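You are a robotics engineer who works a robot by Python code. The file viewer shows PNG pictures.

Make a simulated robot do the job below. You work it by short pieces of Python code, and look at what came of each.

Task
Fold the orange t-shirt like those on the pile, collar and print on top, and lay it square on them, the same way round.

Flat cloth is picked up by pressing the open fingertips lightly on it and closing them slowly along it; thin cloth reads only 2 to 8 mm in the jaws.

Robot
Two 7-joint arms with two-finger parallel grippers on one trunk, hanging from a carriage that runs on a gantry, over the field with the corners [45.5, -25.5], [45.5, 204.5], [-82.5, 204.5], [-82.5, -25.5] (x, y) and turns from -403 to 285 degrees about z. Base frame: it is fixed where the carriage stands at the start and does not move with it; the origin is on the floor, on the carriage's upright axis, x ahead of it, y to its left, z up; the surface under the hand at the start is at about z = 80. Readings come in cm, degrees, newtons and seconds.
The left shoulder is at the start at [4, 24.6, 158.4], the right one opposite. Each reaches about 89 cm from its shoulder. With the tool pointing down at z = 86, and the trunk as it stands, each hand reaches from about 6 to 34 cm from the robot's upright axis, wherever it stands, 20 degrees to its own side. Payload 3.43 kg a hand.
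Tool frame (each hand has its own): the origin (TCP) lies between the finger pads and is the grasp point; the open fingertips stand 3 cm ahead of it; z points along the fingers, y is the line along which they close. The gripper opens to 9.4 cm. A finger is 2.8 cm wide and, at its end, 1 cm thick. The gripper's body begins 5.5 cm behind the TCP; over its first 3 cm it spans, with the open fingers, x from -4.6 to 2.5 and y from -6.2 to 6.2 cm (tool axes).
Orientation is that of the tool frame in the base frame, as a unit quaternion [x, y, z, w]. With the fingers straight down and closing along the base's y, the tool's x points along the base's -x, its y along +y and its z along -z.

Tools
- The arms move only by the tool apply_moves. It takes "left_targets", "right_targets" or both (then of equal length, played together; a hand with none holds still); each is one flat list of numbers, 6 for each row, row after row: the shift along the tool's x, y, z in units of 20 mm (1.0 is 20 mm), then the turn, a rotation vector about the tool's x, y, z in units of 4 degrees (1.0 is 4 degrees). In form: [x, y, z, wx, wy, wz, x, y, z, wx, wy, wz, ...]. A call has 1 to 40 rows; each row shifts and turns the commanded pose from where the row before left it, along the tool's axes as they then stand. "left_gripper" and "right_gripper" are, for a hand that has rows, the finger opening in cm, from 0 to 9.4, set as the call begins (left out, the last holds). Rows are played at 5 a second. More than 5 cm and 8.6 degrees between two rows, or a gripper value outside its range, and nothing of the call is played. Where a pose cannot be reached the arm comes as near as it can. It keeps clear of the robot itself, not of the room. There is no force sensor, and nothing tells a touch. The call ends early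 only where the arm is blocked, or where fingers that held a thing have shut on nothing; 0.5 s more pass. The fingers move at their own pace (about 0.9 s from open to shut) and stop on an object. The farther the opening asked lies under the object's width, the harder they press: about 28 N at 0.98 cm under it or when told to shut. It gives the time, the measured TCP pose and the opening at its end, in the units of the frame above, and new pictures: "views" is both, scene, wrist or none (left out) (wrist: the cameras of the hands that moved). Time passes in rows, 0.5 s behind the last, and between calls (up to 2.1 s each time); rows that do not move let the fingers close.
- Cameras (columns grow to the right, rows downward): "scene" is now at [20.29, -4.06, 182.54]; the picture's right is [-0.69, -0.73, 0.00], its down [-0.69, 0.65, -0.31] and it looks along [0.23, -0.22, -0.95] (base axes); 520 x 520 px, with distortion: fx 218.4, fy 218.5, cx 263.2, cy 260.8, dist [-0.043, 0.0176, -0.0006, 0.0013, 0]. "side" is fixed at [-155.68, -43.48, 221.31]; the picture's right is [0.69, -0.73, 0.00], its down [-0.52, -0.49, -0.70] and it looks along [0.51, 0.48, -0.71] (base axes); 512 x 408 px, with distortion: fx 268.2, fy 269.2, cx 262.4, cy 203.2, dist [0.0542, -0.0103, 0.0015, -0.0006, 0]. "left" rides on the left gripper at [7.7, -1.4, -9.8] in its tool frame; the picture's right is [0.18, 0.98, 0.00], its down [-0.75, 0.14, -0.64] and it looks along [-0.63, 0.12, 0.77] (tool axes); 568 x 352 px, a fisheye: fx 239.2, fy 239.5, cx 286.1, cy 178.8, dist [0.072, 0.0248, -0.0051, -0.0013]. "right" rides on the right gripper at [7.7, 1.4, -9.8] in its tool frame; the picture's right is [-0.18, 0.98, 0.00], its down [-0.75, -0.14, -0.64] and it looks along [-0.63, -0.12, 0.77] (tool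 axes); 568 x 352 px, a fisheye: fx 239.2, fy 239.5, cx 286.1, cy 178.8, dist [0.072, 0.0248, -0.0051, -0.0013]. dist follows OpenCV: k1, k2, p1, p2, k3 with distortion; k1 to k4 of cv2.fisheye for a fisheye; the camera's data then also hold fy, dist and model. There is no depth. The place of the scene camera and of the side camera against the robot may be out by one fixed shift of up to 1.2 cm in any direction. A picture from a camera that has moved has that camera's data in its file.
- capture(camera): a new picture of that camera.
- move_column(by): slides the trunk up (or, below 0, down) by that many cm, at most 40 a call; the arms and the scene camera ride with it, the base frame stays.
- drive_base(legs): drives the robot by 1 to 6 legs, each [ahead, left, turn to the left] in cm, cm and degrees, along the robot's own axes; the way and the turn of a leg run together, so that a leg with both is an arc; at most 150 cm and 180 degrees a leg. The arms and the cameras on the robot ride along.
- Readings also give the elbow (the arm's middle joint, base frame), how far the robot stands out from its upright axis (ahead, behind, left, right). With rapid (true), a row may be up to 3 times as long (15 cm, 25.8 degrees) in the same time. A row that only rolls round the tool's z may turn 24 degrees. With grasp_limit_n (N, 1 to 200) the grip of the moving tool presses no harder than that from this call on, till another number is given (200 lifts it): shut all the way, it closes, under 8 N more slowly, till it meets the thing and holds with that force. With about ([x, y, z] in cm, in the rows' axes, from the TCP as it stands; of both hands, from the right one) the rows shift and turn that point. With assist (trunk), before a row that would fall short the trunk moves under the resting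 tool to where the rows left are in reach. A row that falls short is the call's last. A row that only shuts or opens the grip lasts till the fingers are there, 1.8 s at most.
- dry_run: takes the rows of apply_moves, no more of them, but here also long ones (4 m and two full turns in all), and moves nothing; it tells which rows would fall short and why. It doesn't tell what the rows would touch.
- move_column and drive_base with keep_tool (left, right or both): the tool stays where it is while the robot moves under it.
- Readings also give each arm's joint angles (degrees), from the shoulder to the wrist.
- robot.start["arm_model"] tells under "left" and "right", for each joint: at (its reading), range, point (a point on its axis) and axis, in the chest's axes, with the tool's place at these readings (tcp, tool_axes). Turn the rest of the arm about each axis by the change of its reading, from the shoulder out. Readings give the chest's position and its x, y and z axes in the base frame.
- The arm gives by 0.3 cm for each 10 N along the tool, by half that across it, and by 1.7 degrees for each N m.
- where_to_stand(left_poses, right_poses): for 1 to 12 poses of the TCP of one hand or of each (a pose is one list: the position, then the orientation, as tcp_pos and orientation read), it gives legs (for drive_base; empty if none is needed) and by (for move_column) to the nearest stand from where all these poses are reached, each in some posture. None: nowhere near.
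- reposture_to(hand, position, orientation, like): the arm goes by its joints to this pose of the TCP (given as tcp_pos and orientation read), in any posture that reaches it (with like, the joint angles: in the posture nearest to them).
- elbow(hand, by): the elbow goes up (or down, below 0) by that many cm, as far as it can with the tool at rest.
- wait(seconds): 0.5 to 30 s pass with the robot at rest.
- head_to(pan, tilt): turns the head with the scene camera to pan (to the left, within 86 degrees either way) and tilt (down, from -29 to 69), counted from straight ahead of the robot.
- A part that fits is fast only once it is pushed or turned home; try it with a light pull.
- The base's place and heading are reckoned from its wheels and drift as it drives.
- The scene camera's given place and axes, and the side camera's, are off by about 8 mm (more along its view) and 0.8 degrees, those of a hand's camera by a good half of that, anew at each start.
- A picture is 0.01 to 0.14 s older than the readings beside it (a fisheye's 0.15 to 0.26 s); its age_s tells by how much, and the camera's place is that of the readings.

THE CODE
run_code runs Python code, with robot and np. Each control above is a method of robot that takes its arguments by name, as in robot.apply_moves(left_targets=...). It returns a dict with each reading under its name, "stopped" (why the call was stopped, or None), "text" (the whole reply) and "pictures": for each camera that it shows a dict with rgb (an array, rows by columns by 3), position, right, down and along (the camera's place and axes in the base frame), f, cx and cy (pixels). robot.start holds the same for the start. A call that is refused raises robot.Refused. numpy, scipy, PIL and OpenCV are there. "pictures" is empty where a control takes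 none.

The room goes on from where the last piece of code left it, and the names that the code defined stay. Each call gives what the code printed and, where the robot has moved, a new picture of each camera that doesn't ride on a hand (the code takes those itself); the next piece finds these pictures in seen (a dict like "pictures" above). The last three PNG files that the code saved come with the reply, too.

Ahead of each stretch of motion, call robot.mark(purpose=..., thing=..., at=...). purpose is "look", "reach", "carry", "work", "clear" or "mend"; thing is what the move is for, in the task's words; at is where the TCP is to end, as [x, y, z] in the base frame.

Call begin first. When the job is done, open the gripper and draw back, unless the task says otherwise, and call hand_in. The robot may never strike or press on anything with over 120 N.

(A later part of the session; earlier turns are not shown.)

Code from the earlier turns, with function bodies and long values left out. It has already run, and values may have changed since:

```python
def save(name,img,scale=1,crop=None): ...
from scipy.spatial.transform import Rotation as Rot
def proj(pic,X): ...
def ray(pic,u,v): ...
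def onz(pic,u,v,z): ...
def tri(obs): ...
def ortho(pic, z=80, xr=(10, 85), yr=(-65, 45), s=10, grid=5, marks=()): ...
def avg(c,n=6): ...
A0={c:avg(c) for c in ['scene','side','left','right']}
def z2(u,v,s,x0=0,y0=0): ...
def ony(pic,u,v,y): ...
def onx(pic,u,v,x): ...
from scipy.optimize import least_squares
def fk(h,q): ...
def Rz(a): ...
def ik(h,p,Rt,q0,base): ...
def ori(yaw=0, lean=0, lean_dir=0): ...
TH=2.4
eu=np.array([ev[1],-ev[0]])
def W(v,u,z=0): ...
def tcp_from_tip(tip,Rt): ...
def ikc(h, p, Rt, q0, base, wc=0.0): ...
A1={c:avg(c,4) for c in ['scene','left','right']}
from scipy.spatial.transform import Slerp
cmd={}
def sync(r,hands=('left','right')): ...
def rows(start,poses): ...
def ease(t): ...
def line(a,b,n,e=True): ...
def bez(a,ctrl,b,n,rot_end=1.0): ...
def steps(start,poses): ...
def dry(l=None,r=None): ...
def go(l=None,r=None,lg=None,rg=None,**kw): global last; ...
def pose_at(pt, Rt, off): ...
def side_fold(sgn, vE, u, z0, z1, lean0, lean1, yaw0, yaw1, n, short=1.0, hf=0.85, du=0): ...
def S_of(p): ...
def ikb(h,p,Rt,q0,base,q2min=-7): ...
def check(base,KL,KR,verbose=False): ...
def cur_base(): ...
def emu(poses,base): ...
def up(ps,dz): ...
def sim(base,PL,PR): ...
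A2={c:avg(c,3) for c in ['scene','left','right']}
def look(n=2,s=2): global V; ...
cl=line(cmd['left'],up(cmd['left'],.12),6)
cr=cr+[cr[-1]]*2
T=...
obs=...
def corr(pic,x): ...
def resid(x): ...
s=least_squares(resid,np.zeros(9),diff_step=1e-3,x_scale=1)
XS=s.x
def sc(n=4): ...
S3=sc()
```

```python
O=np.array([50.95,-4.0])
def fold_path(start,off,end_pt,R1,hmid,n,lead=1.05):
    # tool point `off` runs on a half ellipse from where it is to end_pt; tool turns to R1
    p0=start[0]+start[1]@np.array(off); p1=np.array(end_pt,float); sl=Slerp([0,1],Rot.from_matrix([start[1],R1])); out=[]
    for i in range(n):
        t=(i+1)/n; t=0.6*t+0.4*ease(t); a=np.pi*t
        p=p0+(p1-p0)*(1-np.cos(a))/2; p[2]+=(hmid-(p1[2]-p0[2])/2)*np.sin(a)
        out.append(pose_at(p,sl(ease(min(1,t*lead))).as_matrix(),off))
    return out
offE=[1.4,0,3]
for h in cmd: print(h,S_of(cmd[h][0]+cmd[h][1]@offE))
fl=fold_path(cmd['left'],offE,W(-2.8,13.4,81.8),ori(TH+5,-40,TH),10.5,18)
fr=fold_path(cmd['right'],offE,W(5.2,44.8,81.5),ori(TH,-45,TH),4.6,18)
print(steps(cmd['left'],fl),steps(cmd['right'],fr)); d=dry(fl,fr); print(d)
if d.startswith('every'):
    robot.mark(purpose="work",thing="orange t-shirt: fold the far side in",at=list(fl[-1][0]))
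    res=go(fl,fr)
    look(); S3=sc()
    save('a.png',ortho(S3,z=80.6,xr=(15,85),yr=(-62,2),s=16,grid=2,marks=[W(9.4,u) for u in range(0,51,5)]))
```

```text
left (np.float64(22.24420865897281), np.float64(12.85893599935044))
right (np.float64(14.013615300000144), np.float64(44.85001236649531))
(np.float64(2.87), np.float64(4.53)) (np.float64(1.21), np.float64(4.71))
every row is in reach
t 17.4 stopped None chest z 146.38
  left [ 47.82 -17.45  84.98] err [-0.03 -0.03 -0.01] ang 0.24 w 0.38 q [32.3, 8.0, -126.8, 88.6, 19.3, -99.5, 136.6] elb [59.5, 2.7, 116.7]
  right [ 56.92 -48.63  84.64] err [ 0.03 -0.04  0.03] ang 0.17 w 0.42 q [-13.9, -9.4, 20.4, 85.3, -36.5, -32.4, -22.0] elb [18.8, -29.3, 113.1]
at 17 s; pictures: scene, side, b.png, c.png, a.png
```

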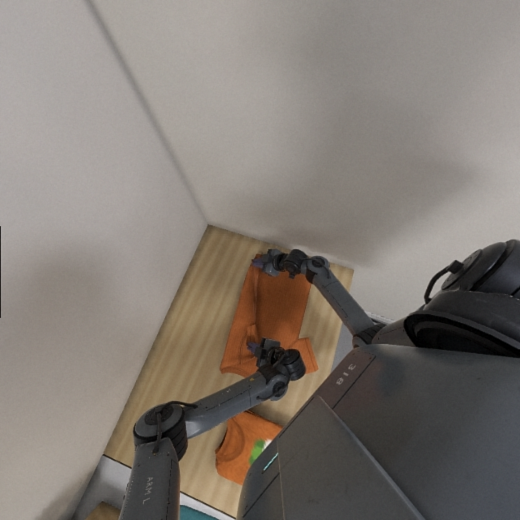

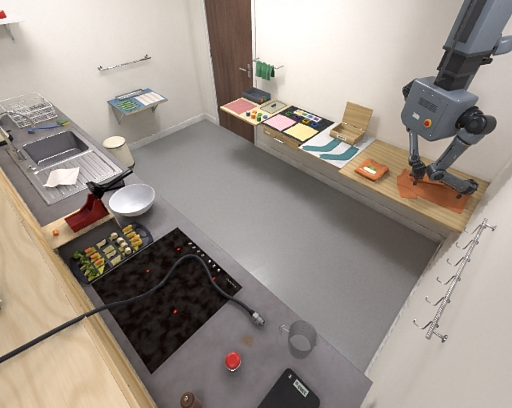

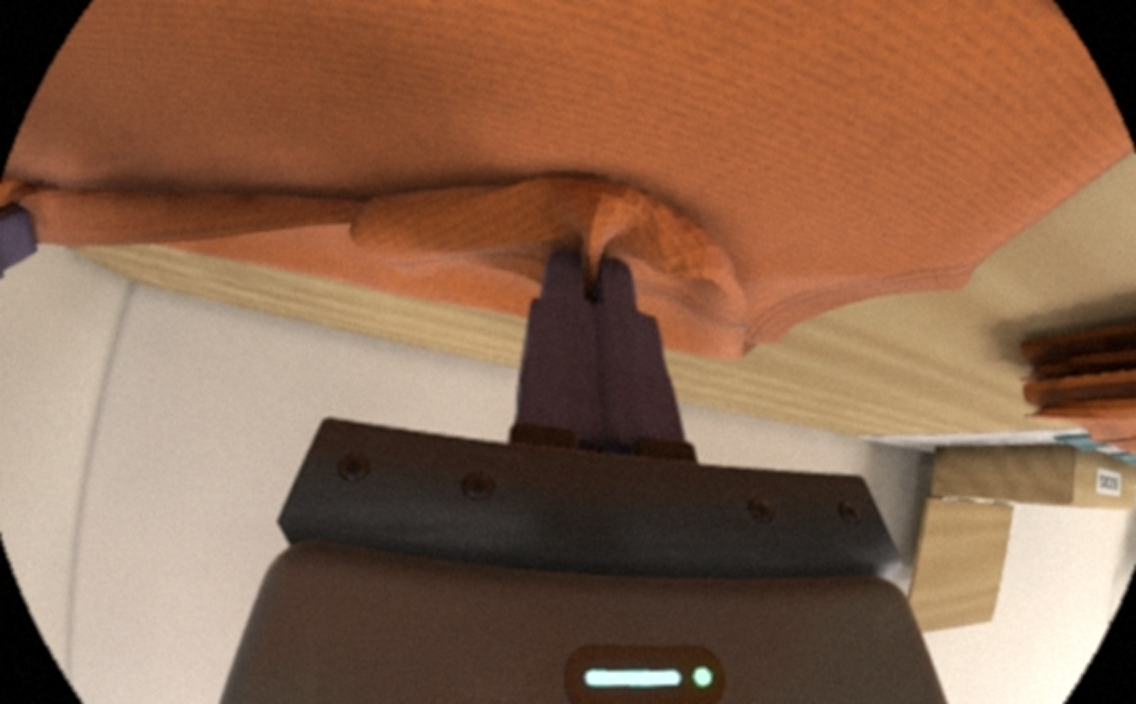

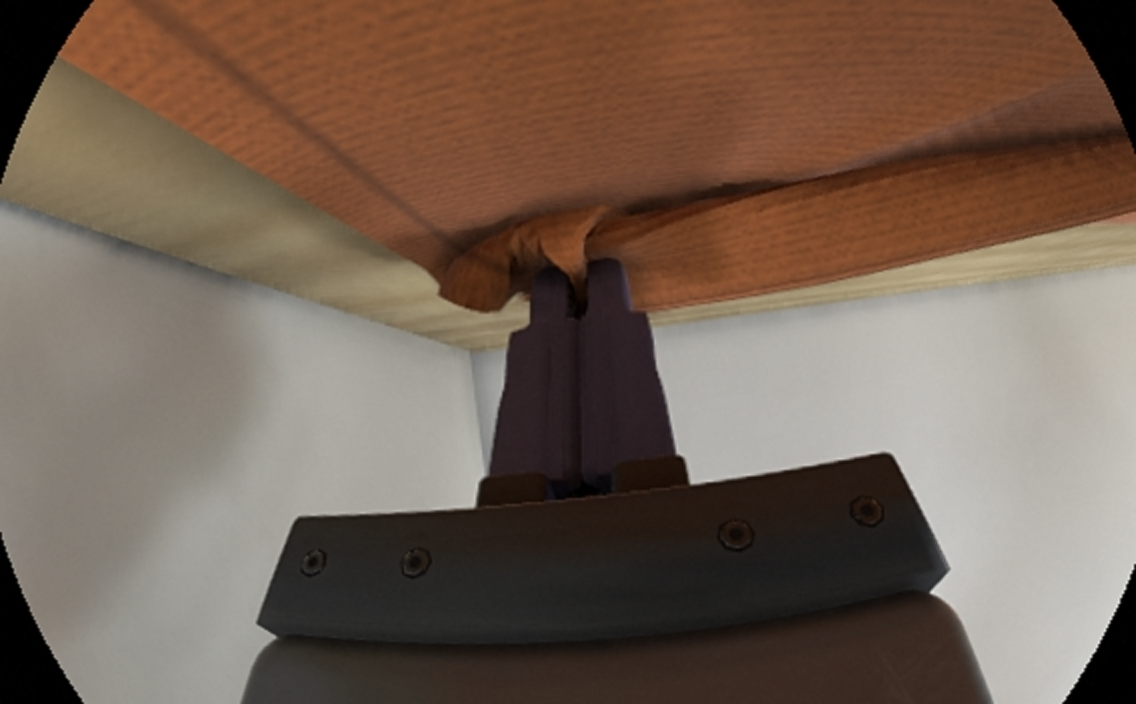

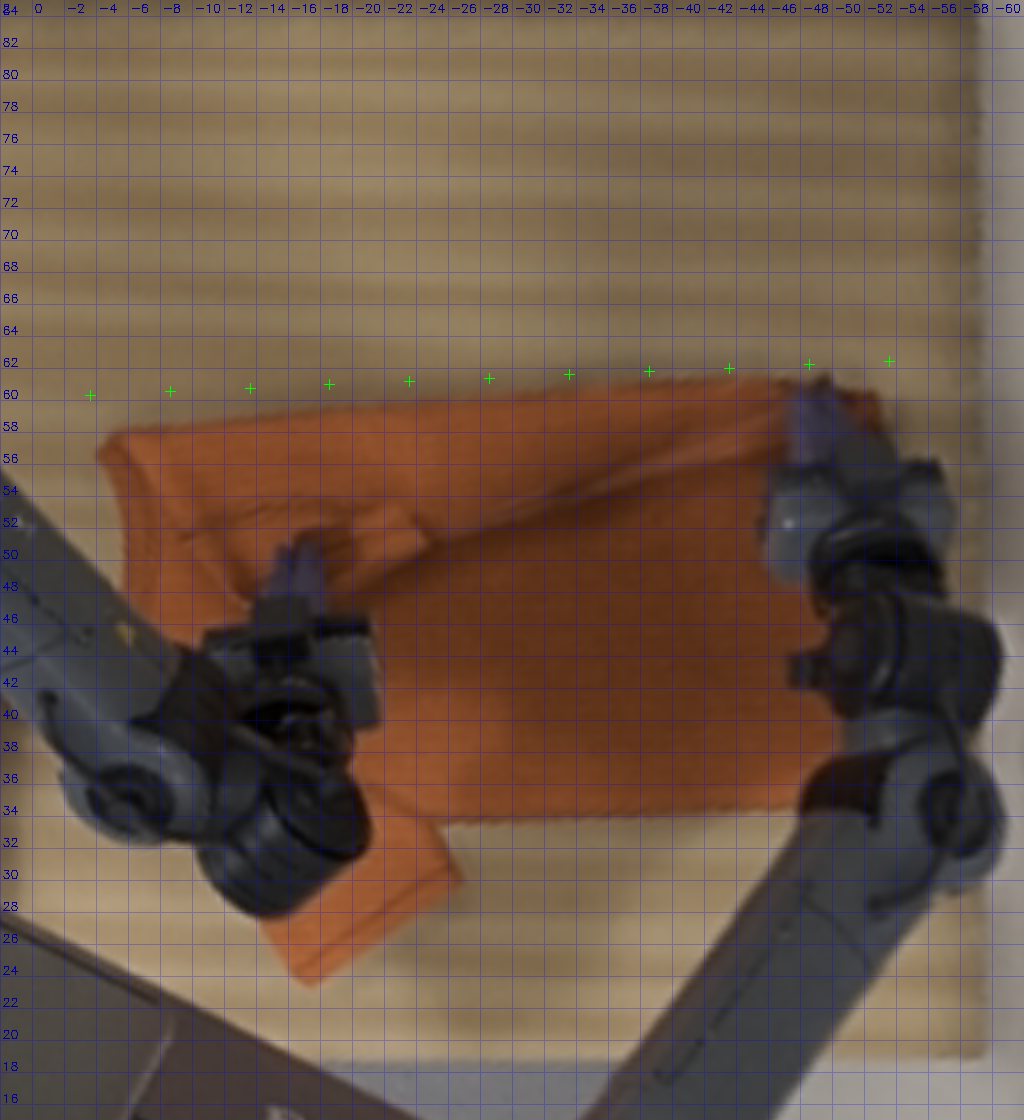

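```python
eL=pose_at(W(0.0,13.4,81.8),ori(TH+5,-48,TH),offE); eR=pose_at(W(5.6,45.0,81.5),ori(TH,-52,TH),offE)
l=line(cmd['left'],eL,5); r_=line(cmd['right'],eR,5)
d=dry(l,r_); print(d)
if d.startswith('every'):
    robot.mark(purpose="work",thing="orange t-shirt: fold the far side in",at=list(eL[0]))
    res=go(l,r_)
    look(); S3=sc()
    save('a.png',ortho(S3,z=80.6,xr=(15,85),yr=(-62,2),s=16,grid=2,marks=[W(9.4,u) for u in range(0,51,5)]))
```

```text
every row is in reach
t 18.9 stopped None chest z 146.38
  left [ 50.2  -17.38  84.86] err [-0.01 -0.06  0.02] ang 0.18 w 0.38 q [34.6, 4.8, -131.7, 84.1, 19.3, -103.3, 139.8] elb [59.6, 0.7, 117.2]
  right [ 56.94 -48.75  84.44] err [ 0.01  0.04 -0.01] ang 0.11 w 0.42 q [-13.7, -8.5, 22.3, 81.4, -40.7, -22.9, -22.6] elb [18.6, -29.9, 113.0]
at 19 s; pictures: scene, side, b.png, c.png, a.png
```

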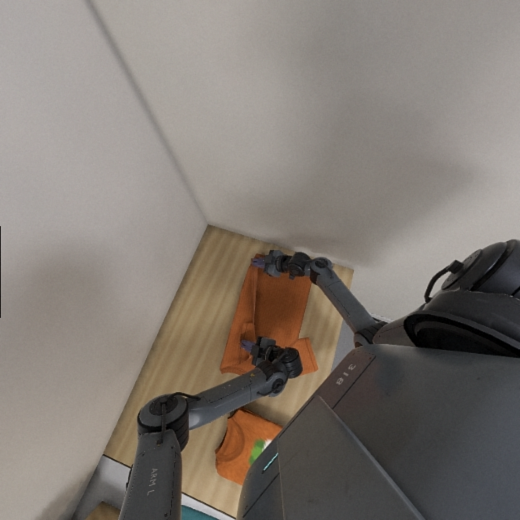

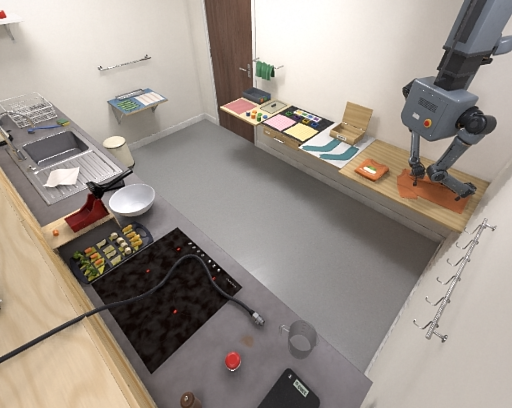

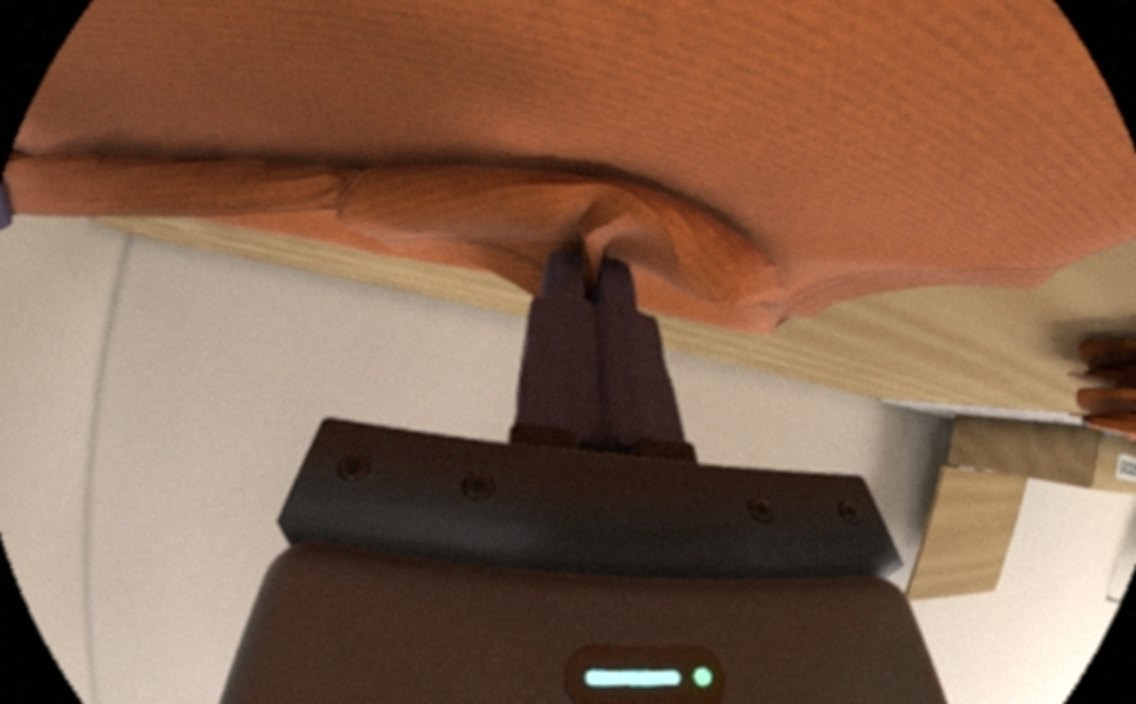

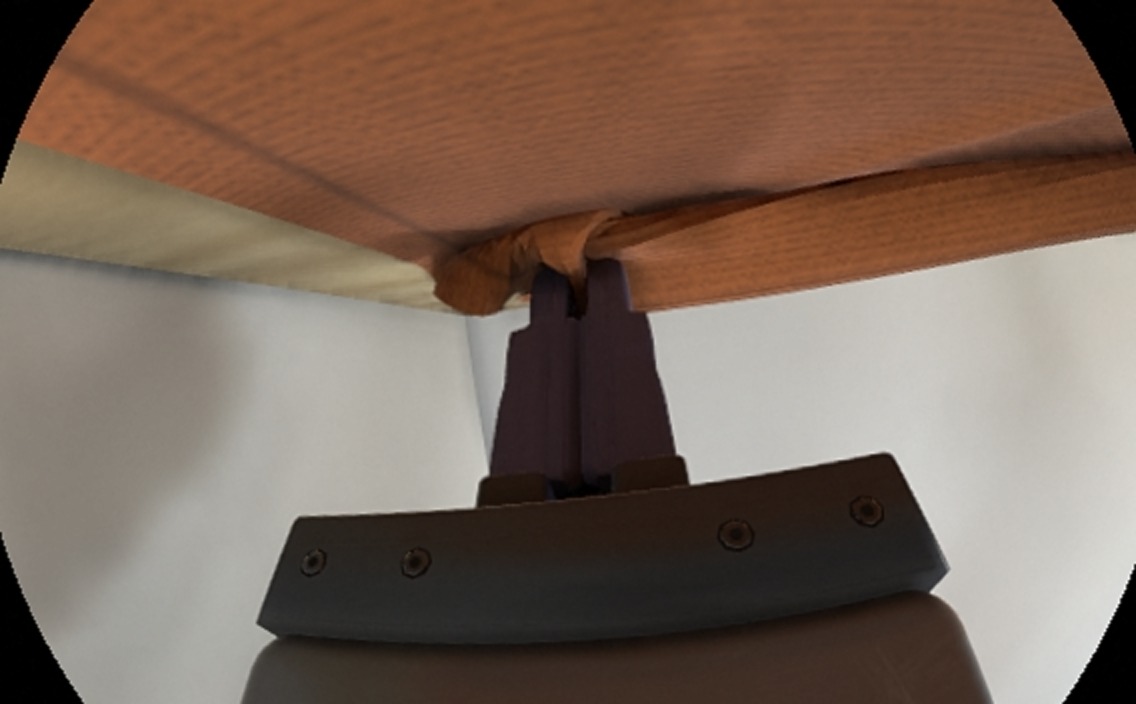

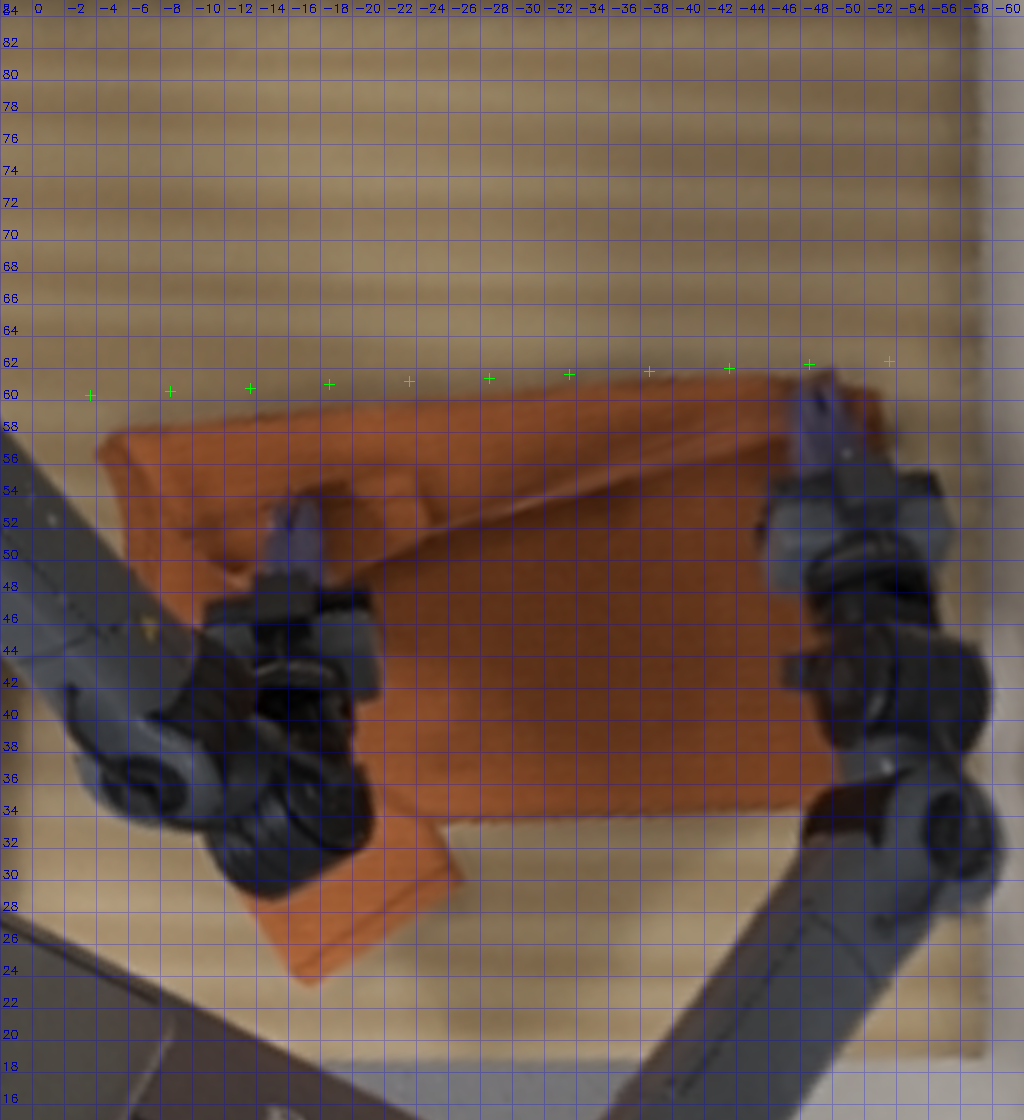

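```python
def arc_pts(a0,a1,rv,rz,u0,u1,n,R0_,R1_,off,sgn=1,vc=9.6):
    sl=Slerp([0,1],Rot.from_matrix([R0_,R1_])); out=[]
    for i in range(n):
        t=(i+1)/n; t=.3*t+.7*ease(t); a=np.radians(a0+(a1-a0)*t)
        out.append(pose_at(W(sgn*(vc+rv*np.cos(a)),u0+(u1-u0)*t,80.2+rz*np.sin(a)),sl(t).as_matrix(),off))
    return out
RLm=ori(TH+2,-36,TH); RLe=ori(TH+8,-52,TH); RRm=ori(TH,-42,TH); RRe=ori(TH,-55,TH)
l=arc_pts(170,72,9.5,9.6,13.4,12.9,9,cmd['left'][1],RLm,offE)+arc_pts(72,170,9.6,9.6,12.9,12.9,10,RLm,RLe,offE)
r_=arc_pts(160,85,4.2,4.0,45,45,9,cmd['right'][1],RRm,offE)+arc_pts(85,160,4.2,4.0,45,45.1,10,RRm,RRe,offE)
print(steps(cmd['left'],l),steps(cmd['right'],r_)); d=dry(l,r_); print(d)
if d.startswith('every'):
    robot.mark(purpose="mend",thing="orange t-shirt: lay the far side again on its fold line",at=list(l[-1][0]))
    res=go(l,r_)
    look(); S3=sc()
    save('a.png',ortho(S3,z=80.6,xr=(15,85),yr=(-62,2),s=16,grid=2,marks=[W(9.4,u) for u in range(0,51,5)]))
```

```text
(np.float64(2.53), np.float64(2.28)) (np.float64(0.9), np.float64(1.74))
every row is in reach
t 23.0 stopped None chest z 146.42
  left [ 50.1  -16.73  84.83] err [-0.02  0.02  0.02] ang 0.23 w 0.38 q [34.8, 2.4, -135.8, 81.8, 20.6, -106.2, 144.8] elb [59.0, -0.4, 117.3]
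  right [ 56.84 -48.84  84.42] err [ 0.01  0.05 -0.02] ang 0.36 w 0.42 q [-13.5, -8.2, 23.3, 79.5, -42.3, -18.8, -23.3] elb [18.5, -30.2, 113.0]
at 23 s; pictures: scene, side, b.png, c.png, a.png
```

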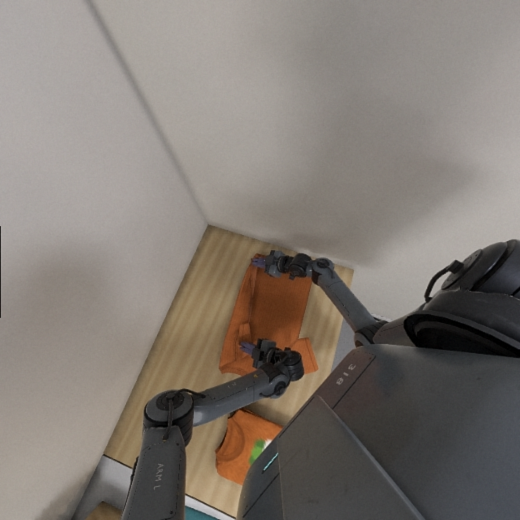

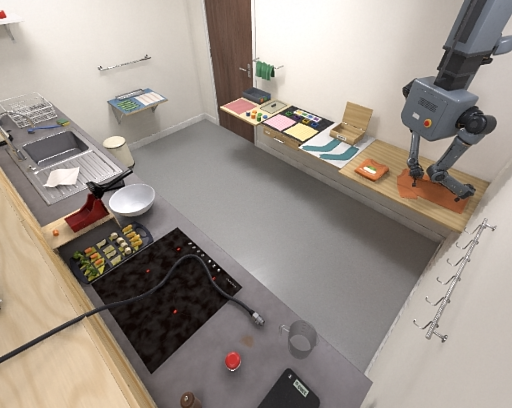

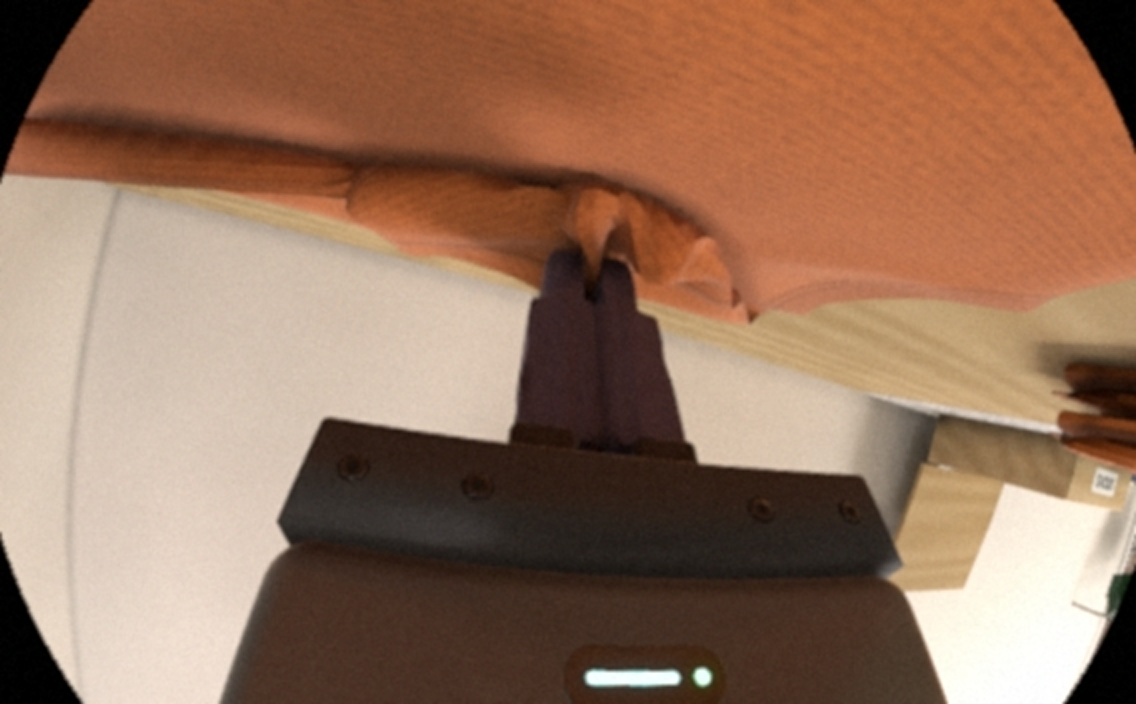

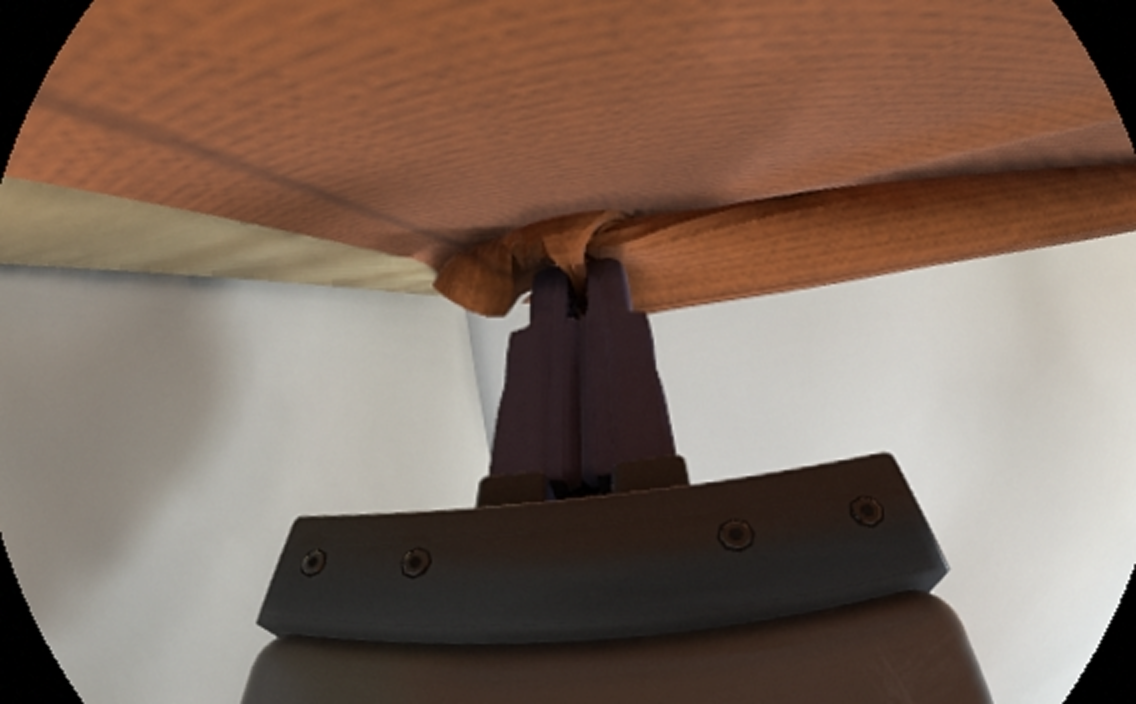

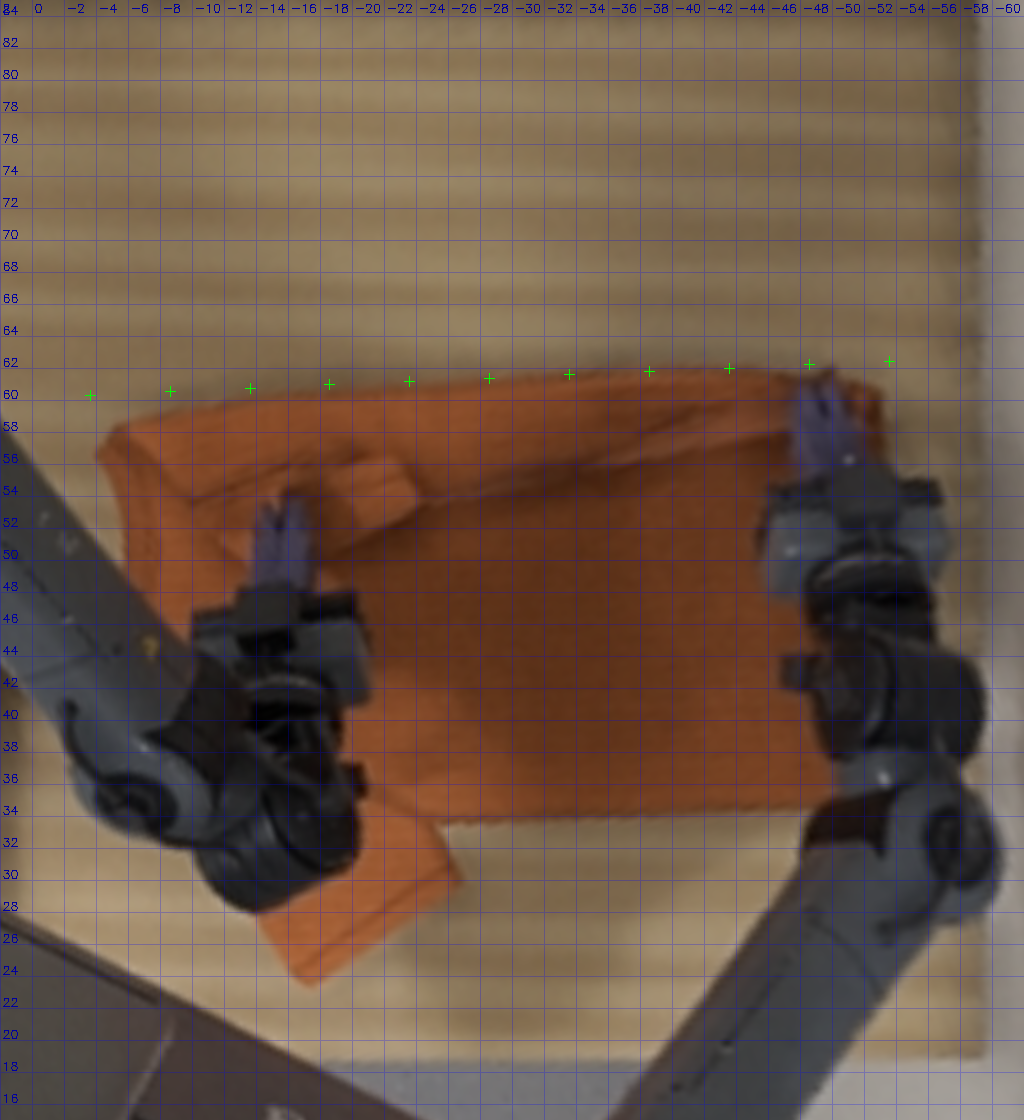

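```python
def back(h,d,dz,Rn,n,hold=3):
    p,Q=cmd[h]; tgt=(p-d*Q[:,2]+[0,0,dz],Rn if Rn is not None else Q)
    return [cmd[h]]*hold+line(cmd[h],tgt,n)
l=back('left',9,1.5,ori(TH+8,-35,TH),6); r_=back('right',9,1.5,ori(TH,-38,TH),6)
d=dry(l,r_); print(d)
if d.startswith('every'):
    robot.mark(purpose="clear",thing="orange t-shirt",at=list(l[-1][0]))
    res=go(l,r_,4.4,4.4)
    look(); S3=sc()
    save('a.png',ortho(S3,z=80.6,xr=(15,85),yr=(-62,2),s=16,grid=2,marks=[W(9.4,u) for u in range(0,51,5)]))
```

```text
every row is in reach
t 26.2 stopped None chest z 146.35
  left [ 43.04 -17.06  91.86] err [ 0.01 -0.01  0.01] ang 0.18 w 4.39 q [34.3, 8.0, -127.1, 103.4, 22.4, -109.6, 137.7] elb [60.4, 2.2, 117.3]
  right [ 49.46 -49.16  91.06] err [-0.01  0.04 -0.04] ang 0.33 w 4.41 q [-23.6, -9.4, 24.6, 106.4, -48.9, -45.1, -8.6] elb [13.7, -27.0, 114.4]
at 26 s; pictures: scene, side, b.png, c.png, a.png
```

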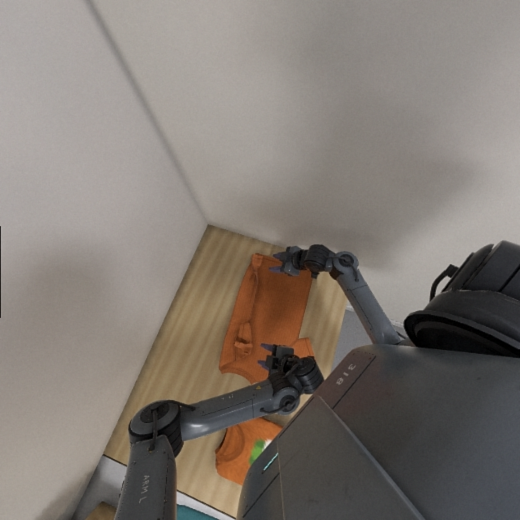

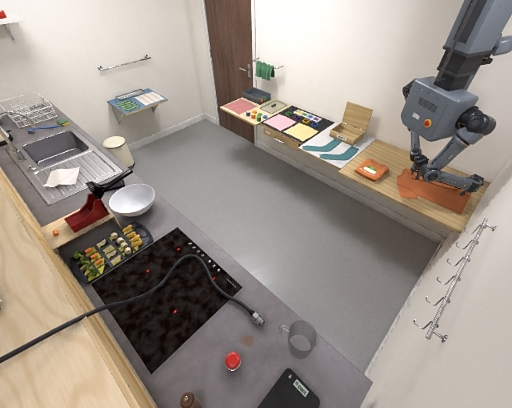

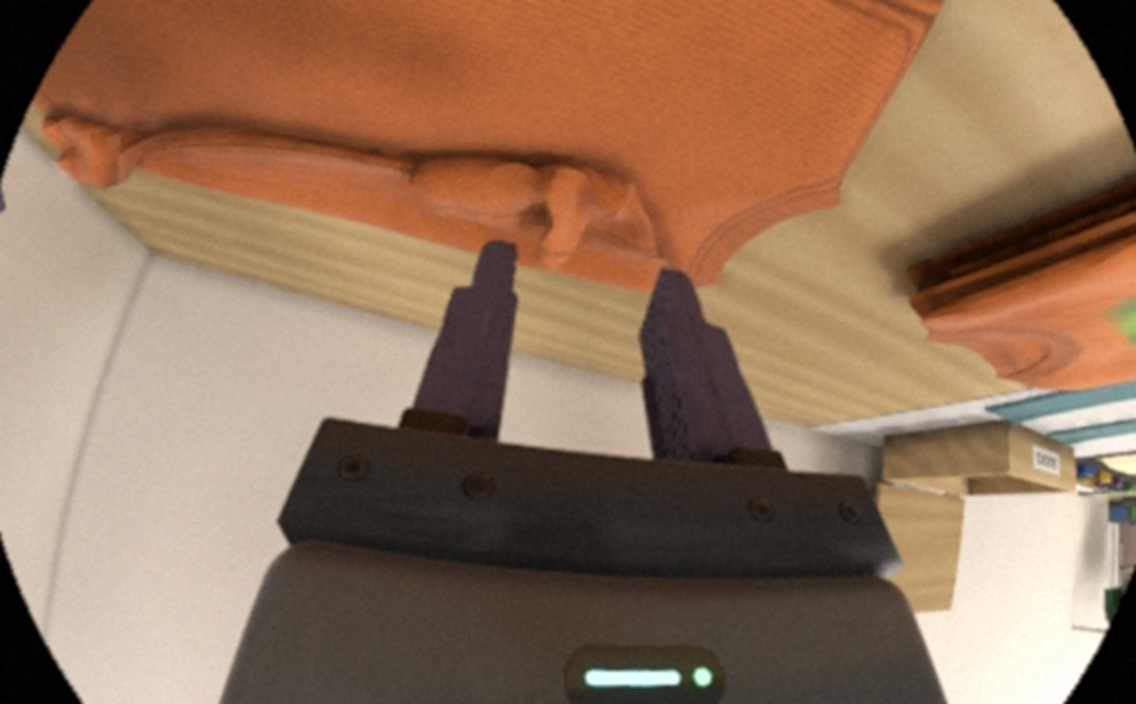

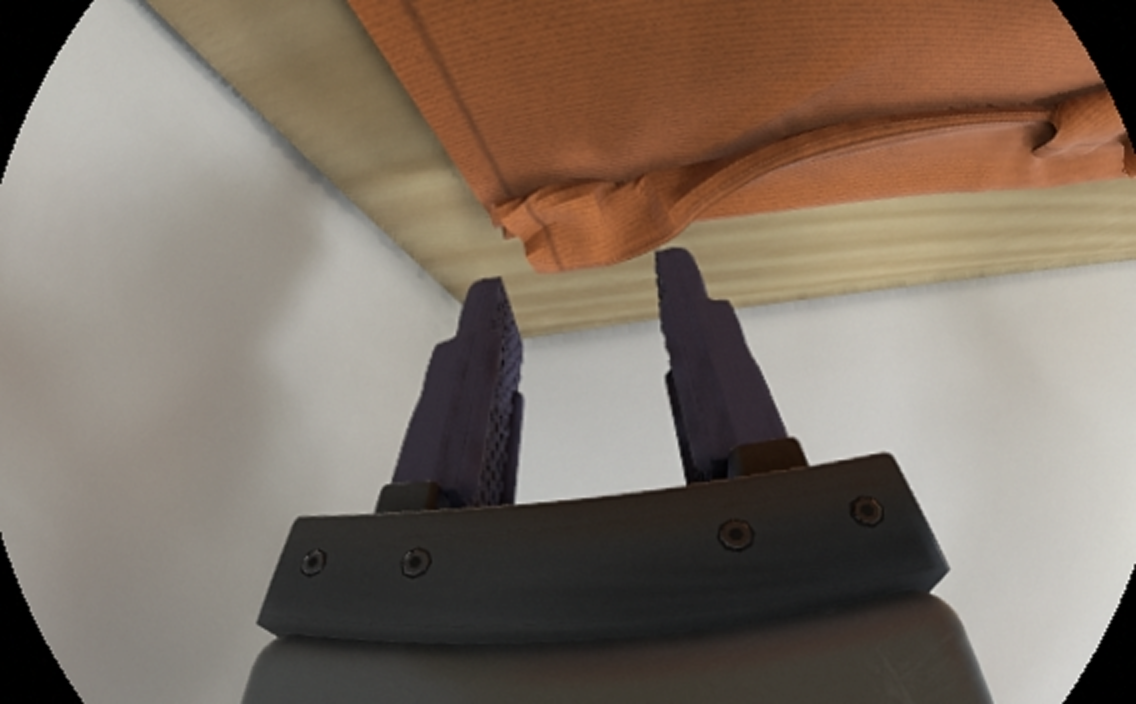

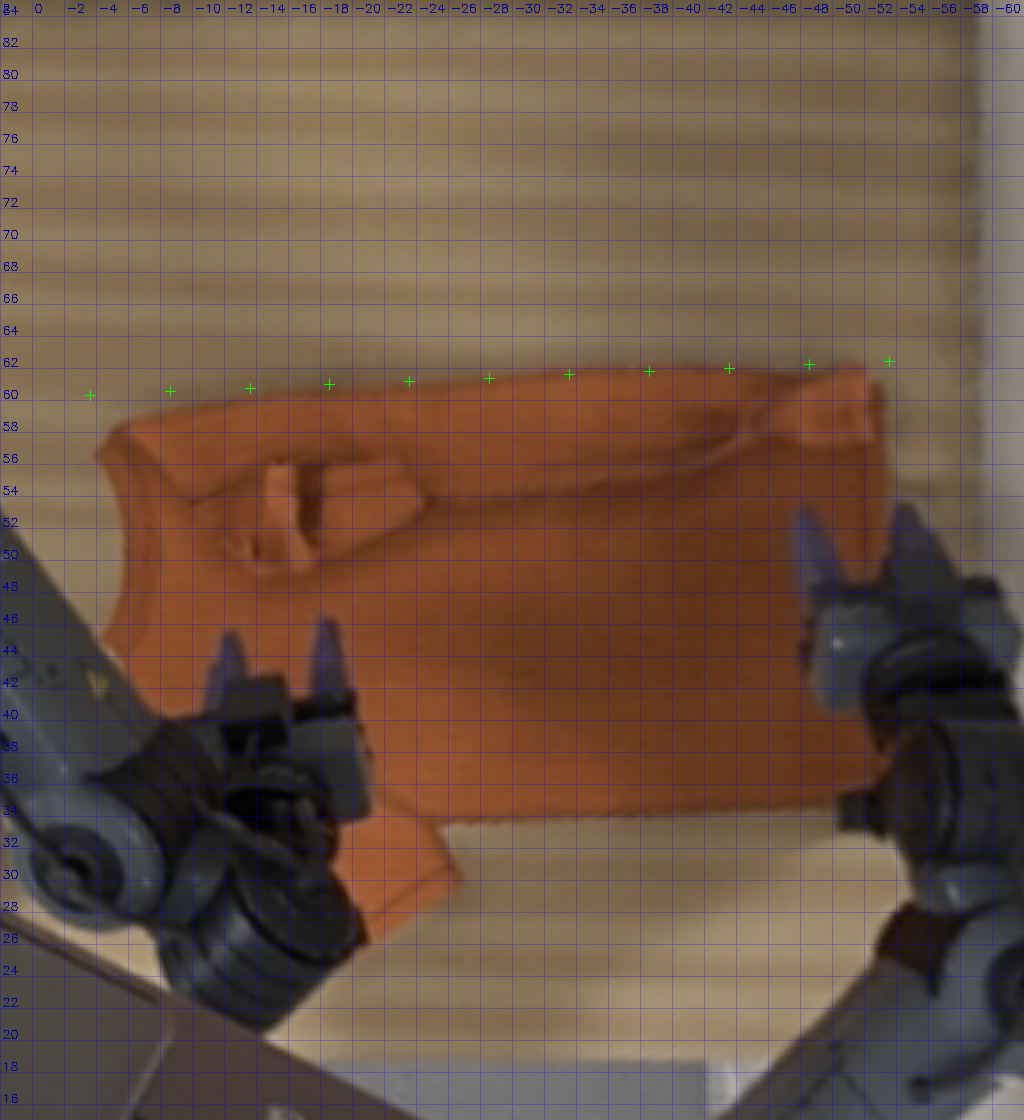

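```python
look(5); S3=sc(8)
save('a.png',V['left']['rgb'],7,(190,55,370,155))
save('b.png',V['right']['rgb'],7,(225,55,405,155))
save('c.png',ortho(S3,z=81.5,xr=(44,66),yr=(-58,0),s=24,grid=2))
```

```text
at 26 s; pictures: a.png, b.png, c.png
```

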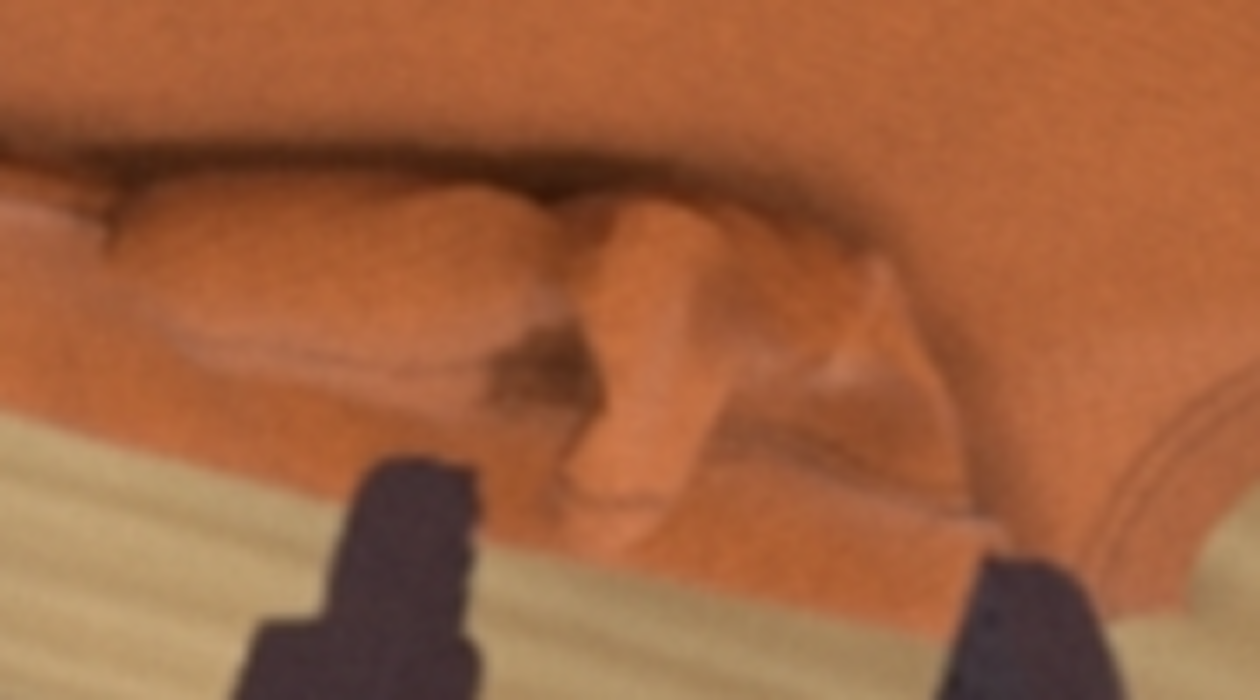

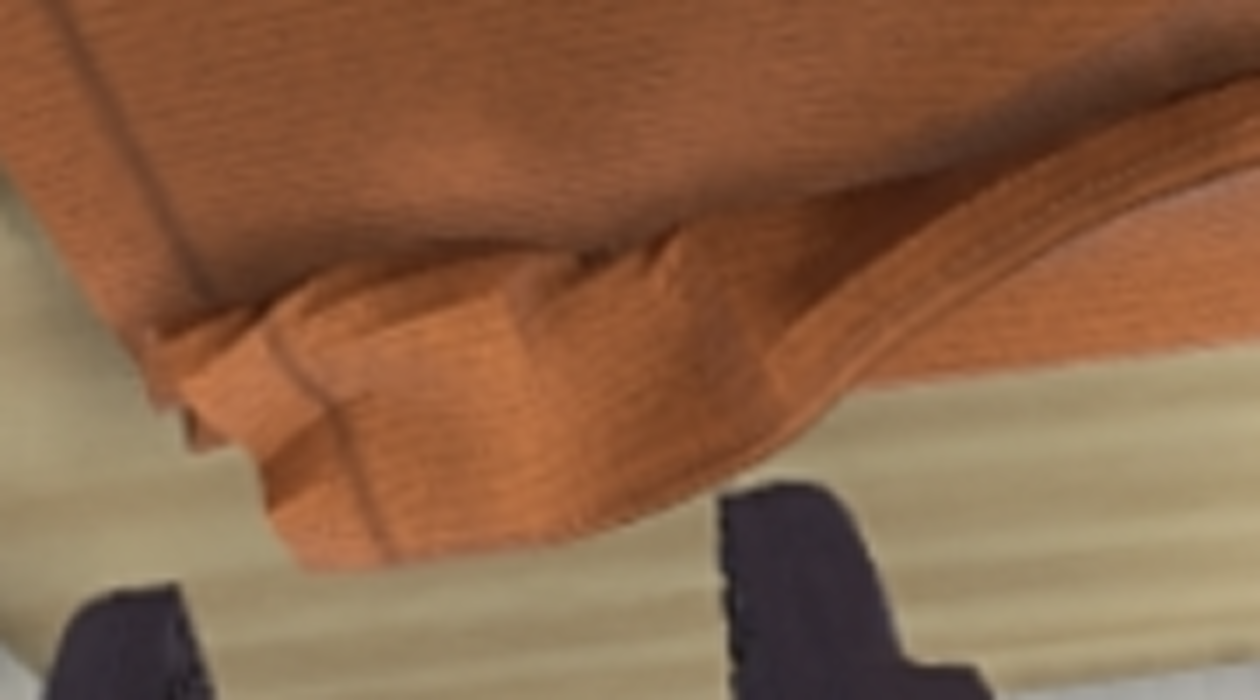

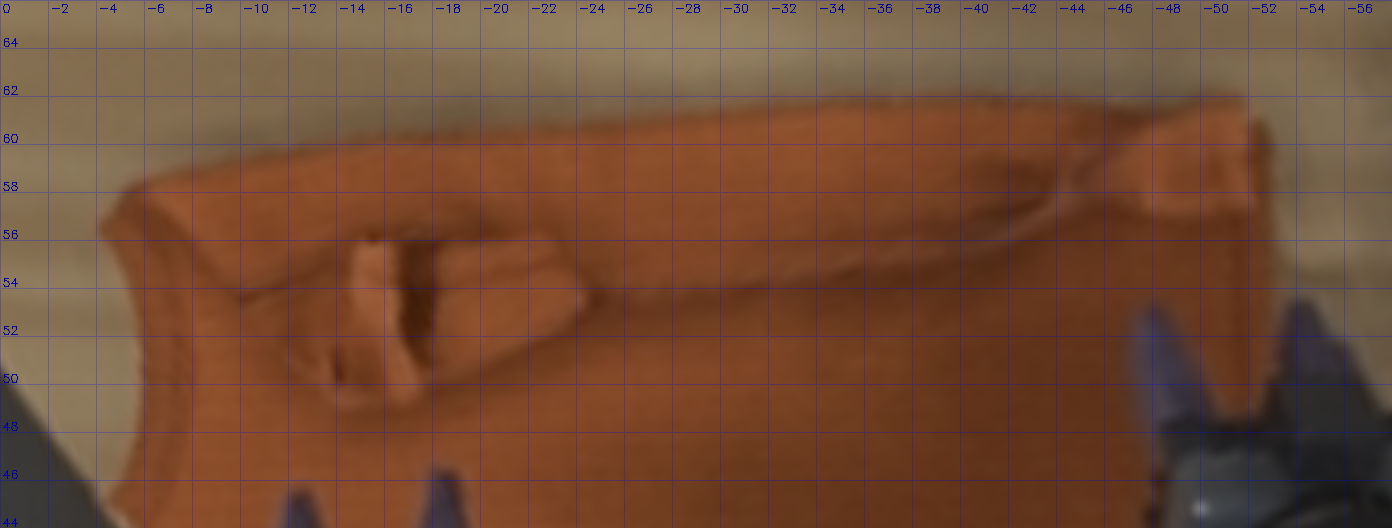

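```python
def so(x,y,z=81.5,pic=None):
    pic=pic or S3
    return (pic,*proj(pic,[x,y,z]))
Lc,Rc=V['left'],V['right']
print('sleeve tip',tri([(Lc,*z2(600,552,7,190,55)),so(56.1,-15.3)]))
print('cuff inner corner',tri([(Lc,*z2(190,355,7,190,55)),so(56.0,-22.8)]))
print('armpit',tri([(Lc,*z2(108,240,7,190,55)),so(53.6,-24.5)]), tri([(Lc,*z2(108,240,7,190,55)),(Rc,*z2(1052,125,2))]))
print('cuff inner corner R',tri([(Lc,*z2(190,355,7,190,55)),(Rc,*z2(1036,155,2))]))
print('shoulder seam',tri([(Lc,*z2(990,522,7,190,55)),so(53.5,-10.0)]))
print('pleat nose',tri([(Lc,*z2(660,215,7,190,55)),so(49.3,-17.2)]))
print('hem corner',tri([(Rc,*z2(305,570,7,225,55)),so(61.9,-51.8)]),tri([(Rc,*z2(305,570,7,225,55)),(Lc,*z2(72,178,2))]))
print('hem curl base',tri([(Rc,*z2(265,320,7,225,55)),so(57.3,-51.6)]))
print('edge',tri([(Rc,*z2(780,440,7,225,55)),so(59.3,-45.5)]))
# silhouette of the far fold
for u,v,y in [(700,575,-12),(200,465,-22)]:
    print(onx(Lc,*z2(u,v,7,190,55),59.5))
print(onx(Rc,*z2(1100,360,7,225,55),61.2))
```

```text
sleeve tip (array([ 55.93, -15.63,  83.27]), [0.19, 0.19])
cuff inner corner (array([ 55.93, -22.96,  81.96]), [0.17, 0.17])
armpit (array([ 53.57, -24.54,  81.76]), [0.05, 0.05]) (array([ 53.27, -24.51,  82.07]), [0.11, 0.11])
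cuff inner corner R (array([ 56.  , -23.12,  82.08]), [0.15, 0.15])
shoulder seam (array([ 53.49, -10.06,  81.8 ]), [0.03, 0.03])
pleat nose (array([ 49.3 , -17.19,  81.54]), [0.01, 0.01])
hem corner (array([ 61.55, -51.34,  83.55]), [0.2, 0.2]) (array([ 61.9 , -51.59,  83.29]), [0.16, 0.16])
hem curl base (array([ 57.26, -51.32,  81.71]), [0.2, 0.2])
edge (array([ 58.84, -44.58,  83.97]), [0.29, 0.29])
[ 59.5  -13.23  81.31]
[ 59.5  -22.76  82.08]
[ 61.2  -38.45  82.01]
at 26 s; pictures: none, as the robot has not moved
```

```python
from scipy.interpolate import PchipInterpolator as PC
def through(pts,Rs,off,n,e=0.5):
    pts=np.array(pts,float); s=np.r_[0,np.cumsum(np.linalg.norm(np.diff(pts,axis=0),axis=1))]; s/=s[-1]
    f=PC(s,pts); sl=Slerp(s,Rot.from_matrix(Rs)); out=[]
    for i in range(n):
        t=(i+1)/n; t=min(1,(1-e)*t+e*ease(t)); out.append(pose_at(f(t),sl(t).as_matrix(),off))
    return out
offP=[0,4,3]
RA=ori(TH-90,20,TH); RB=ori(TH-90,12,TH)
pl=[(56.9,-16.2,81.9),(55.4,-16.3,82.2),(53.5,-16.5,83.4),(50.5,-16.8,83.8),(47,-17.2,82.5),(44,-17.4,81.3),(41.5,-17.5,81.0)]
pr=[(63,-49.2,82.2),(61,-49.3,82.7),(59,-49.4,83.2),(56.5,-49.6,82.6),(54,-49.9,81.3),(51.5,-50.1,81.0)]
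sL=pose_at(pl[0],RA,offP); sR=pose_at(pr[0],RA,offP)
al=bez(cmd['left'],[sL[0]+[-2,0,8],sL[0]+[0.5,0,7]],sL,19,0.85); ar=bez(cmd['right'],[sR[0]+[-2,0,8],sR[0]+[0.5,0,7]],sR,19,0.85)
wl=through(pl,[RA]*4+[RB]*3,offP,14); wr=through(pr,[RA]*3+[RB]*3,offP,14)
ul=line(wl[-1],(wl[-1][0]+[-3,0,7],wl[-1][1]),4); ur=line(wr[-1],(wr[-1][0]+[-3,0,7],wr[-1][1]),4)
print(steps(cmd['left'],al+wl+ul),steps(cmd['right'],ar+wr+ur)); print(dry(al+wl+ul,ar+wr+ur))
sim(cur_base(),(al+wl+ul)[::2],(ar+wr+ur)[::2])
for P in (al,ar): print(np.array([[*(p+Q@[0,4,3]),*(p+Q@[0,-4,3])] for p,Q in P[::3]]))
```

```text
(np.float64(2.26), np.float64(8.42)) (np.float64(2.26), np.float64(8.01))
every row is in reach
   left err 0.01 min [   7.   10. -127.   86.  -83. -107.   72.] max [ 37.  36. -62. 118.  21. -36. 135.] elbow [ 54.   3. 114.] [ 65.  21. 120.]
   right err 0.0 min [ -24.   -7.  -29.   58.  -43. -104.   -5.] max [ 19.  14.  20. 110.  38. -47.  47.] elbow [ 13. -43. 112.] [ 34. -28. 115.]
[[ 45.12 -13.03  89.26  45.89 -20.97  89.82]
 [ 48.97 -13.15  89.83  47.62 -21.03  90.17]
 [ 52.89 -13.67  89.84  48.9  -20.59  90.27]
 [ 55.67 -14.57  88.81  49.4  -19.43  89.82]
 [ 56.87 -15.58  86.68  49.44 -17.78  88.65]
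 [ 56.95 -16.2   84.04  49.44 -16.52  86.77]
 [ 56.9  -16.2   81.9   49.39 -16.51  84.64]]
[[ 52.09 -45.22  89.    51.97 -53.22  88.94]
 [ 55.75 -45.71  89.83  53.64 -53.43  89.63]
 [ 59.44 -46.56  90.06  54.91 -53.15  90.08]
 [ 62.   -47.62  89.12  55.46 -52.16  89.89]
 [ 63.04 -48.63  87.    55.54 -50.67  88.88]
 [ 63.05 -49.2   84.34  55.54 -49.51  87.07]
 [ 63.   -49.2   82.2   55.49 -49.51  84.94]]
at 26 s; pictures: scene, side
```

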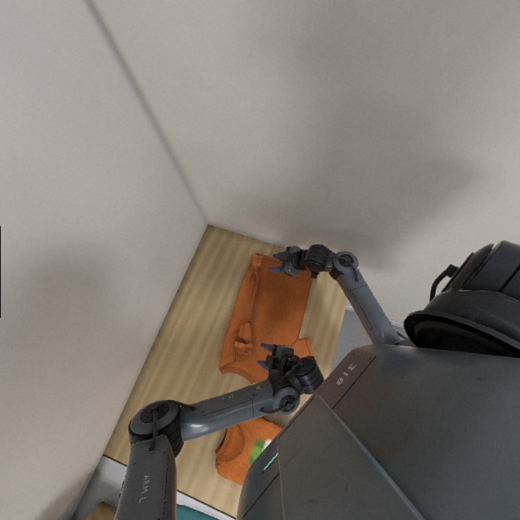

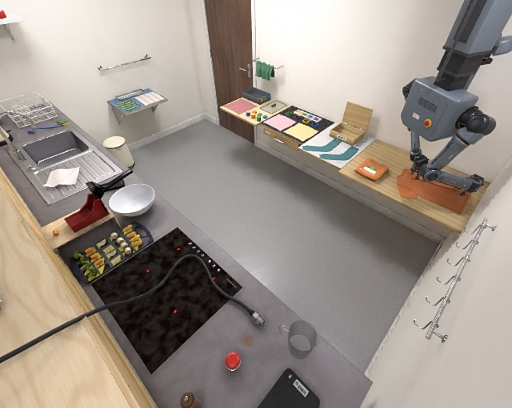

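```python
robot.mark(purpose="mend",thing="orange t-shirt: smooth the curled sleeve end and hem corner",at=list(sL[0]))
res=go(al,ar,8,8)
look()
```

```text
t 30.5 stopped None chest z 146.43
  left [ 54.2  -16.35  86.09] err [ 0.03 -0.04  0.  ] ang 0.08 w 7.98 q [25.3, 25.0, -68.0, 86.2, -75.1, -34.9, 72.9] elb [62.1, 11.9, 118.1]
  right [ 60.32 -49.23  86.34] err [ 0.05  0.08 -0.05] ang 0.17 w 8.0 q [21.5, -2.8, -24.2, 52.5, 49.2, -95.0, 33.3] elb [36.2, -39.9, 116.1]
at 30 s; pictures: scene, side, b.png, c.png
```

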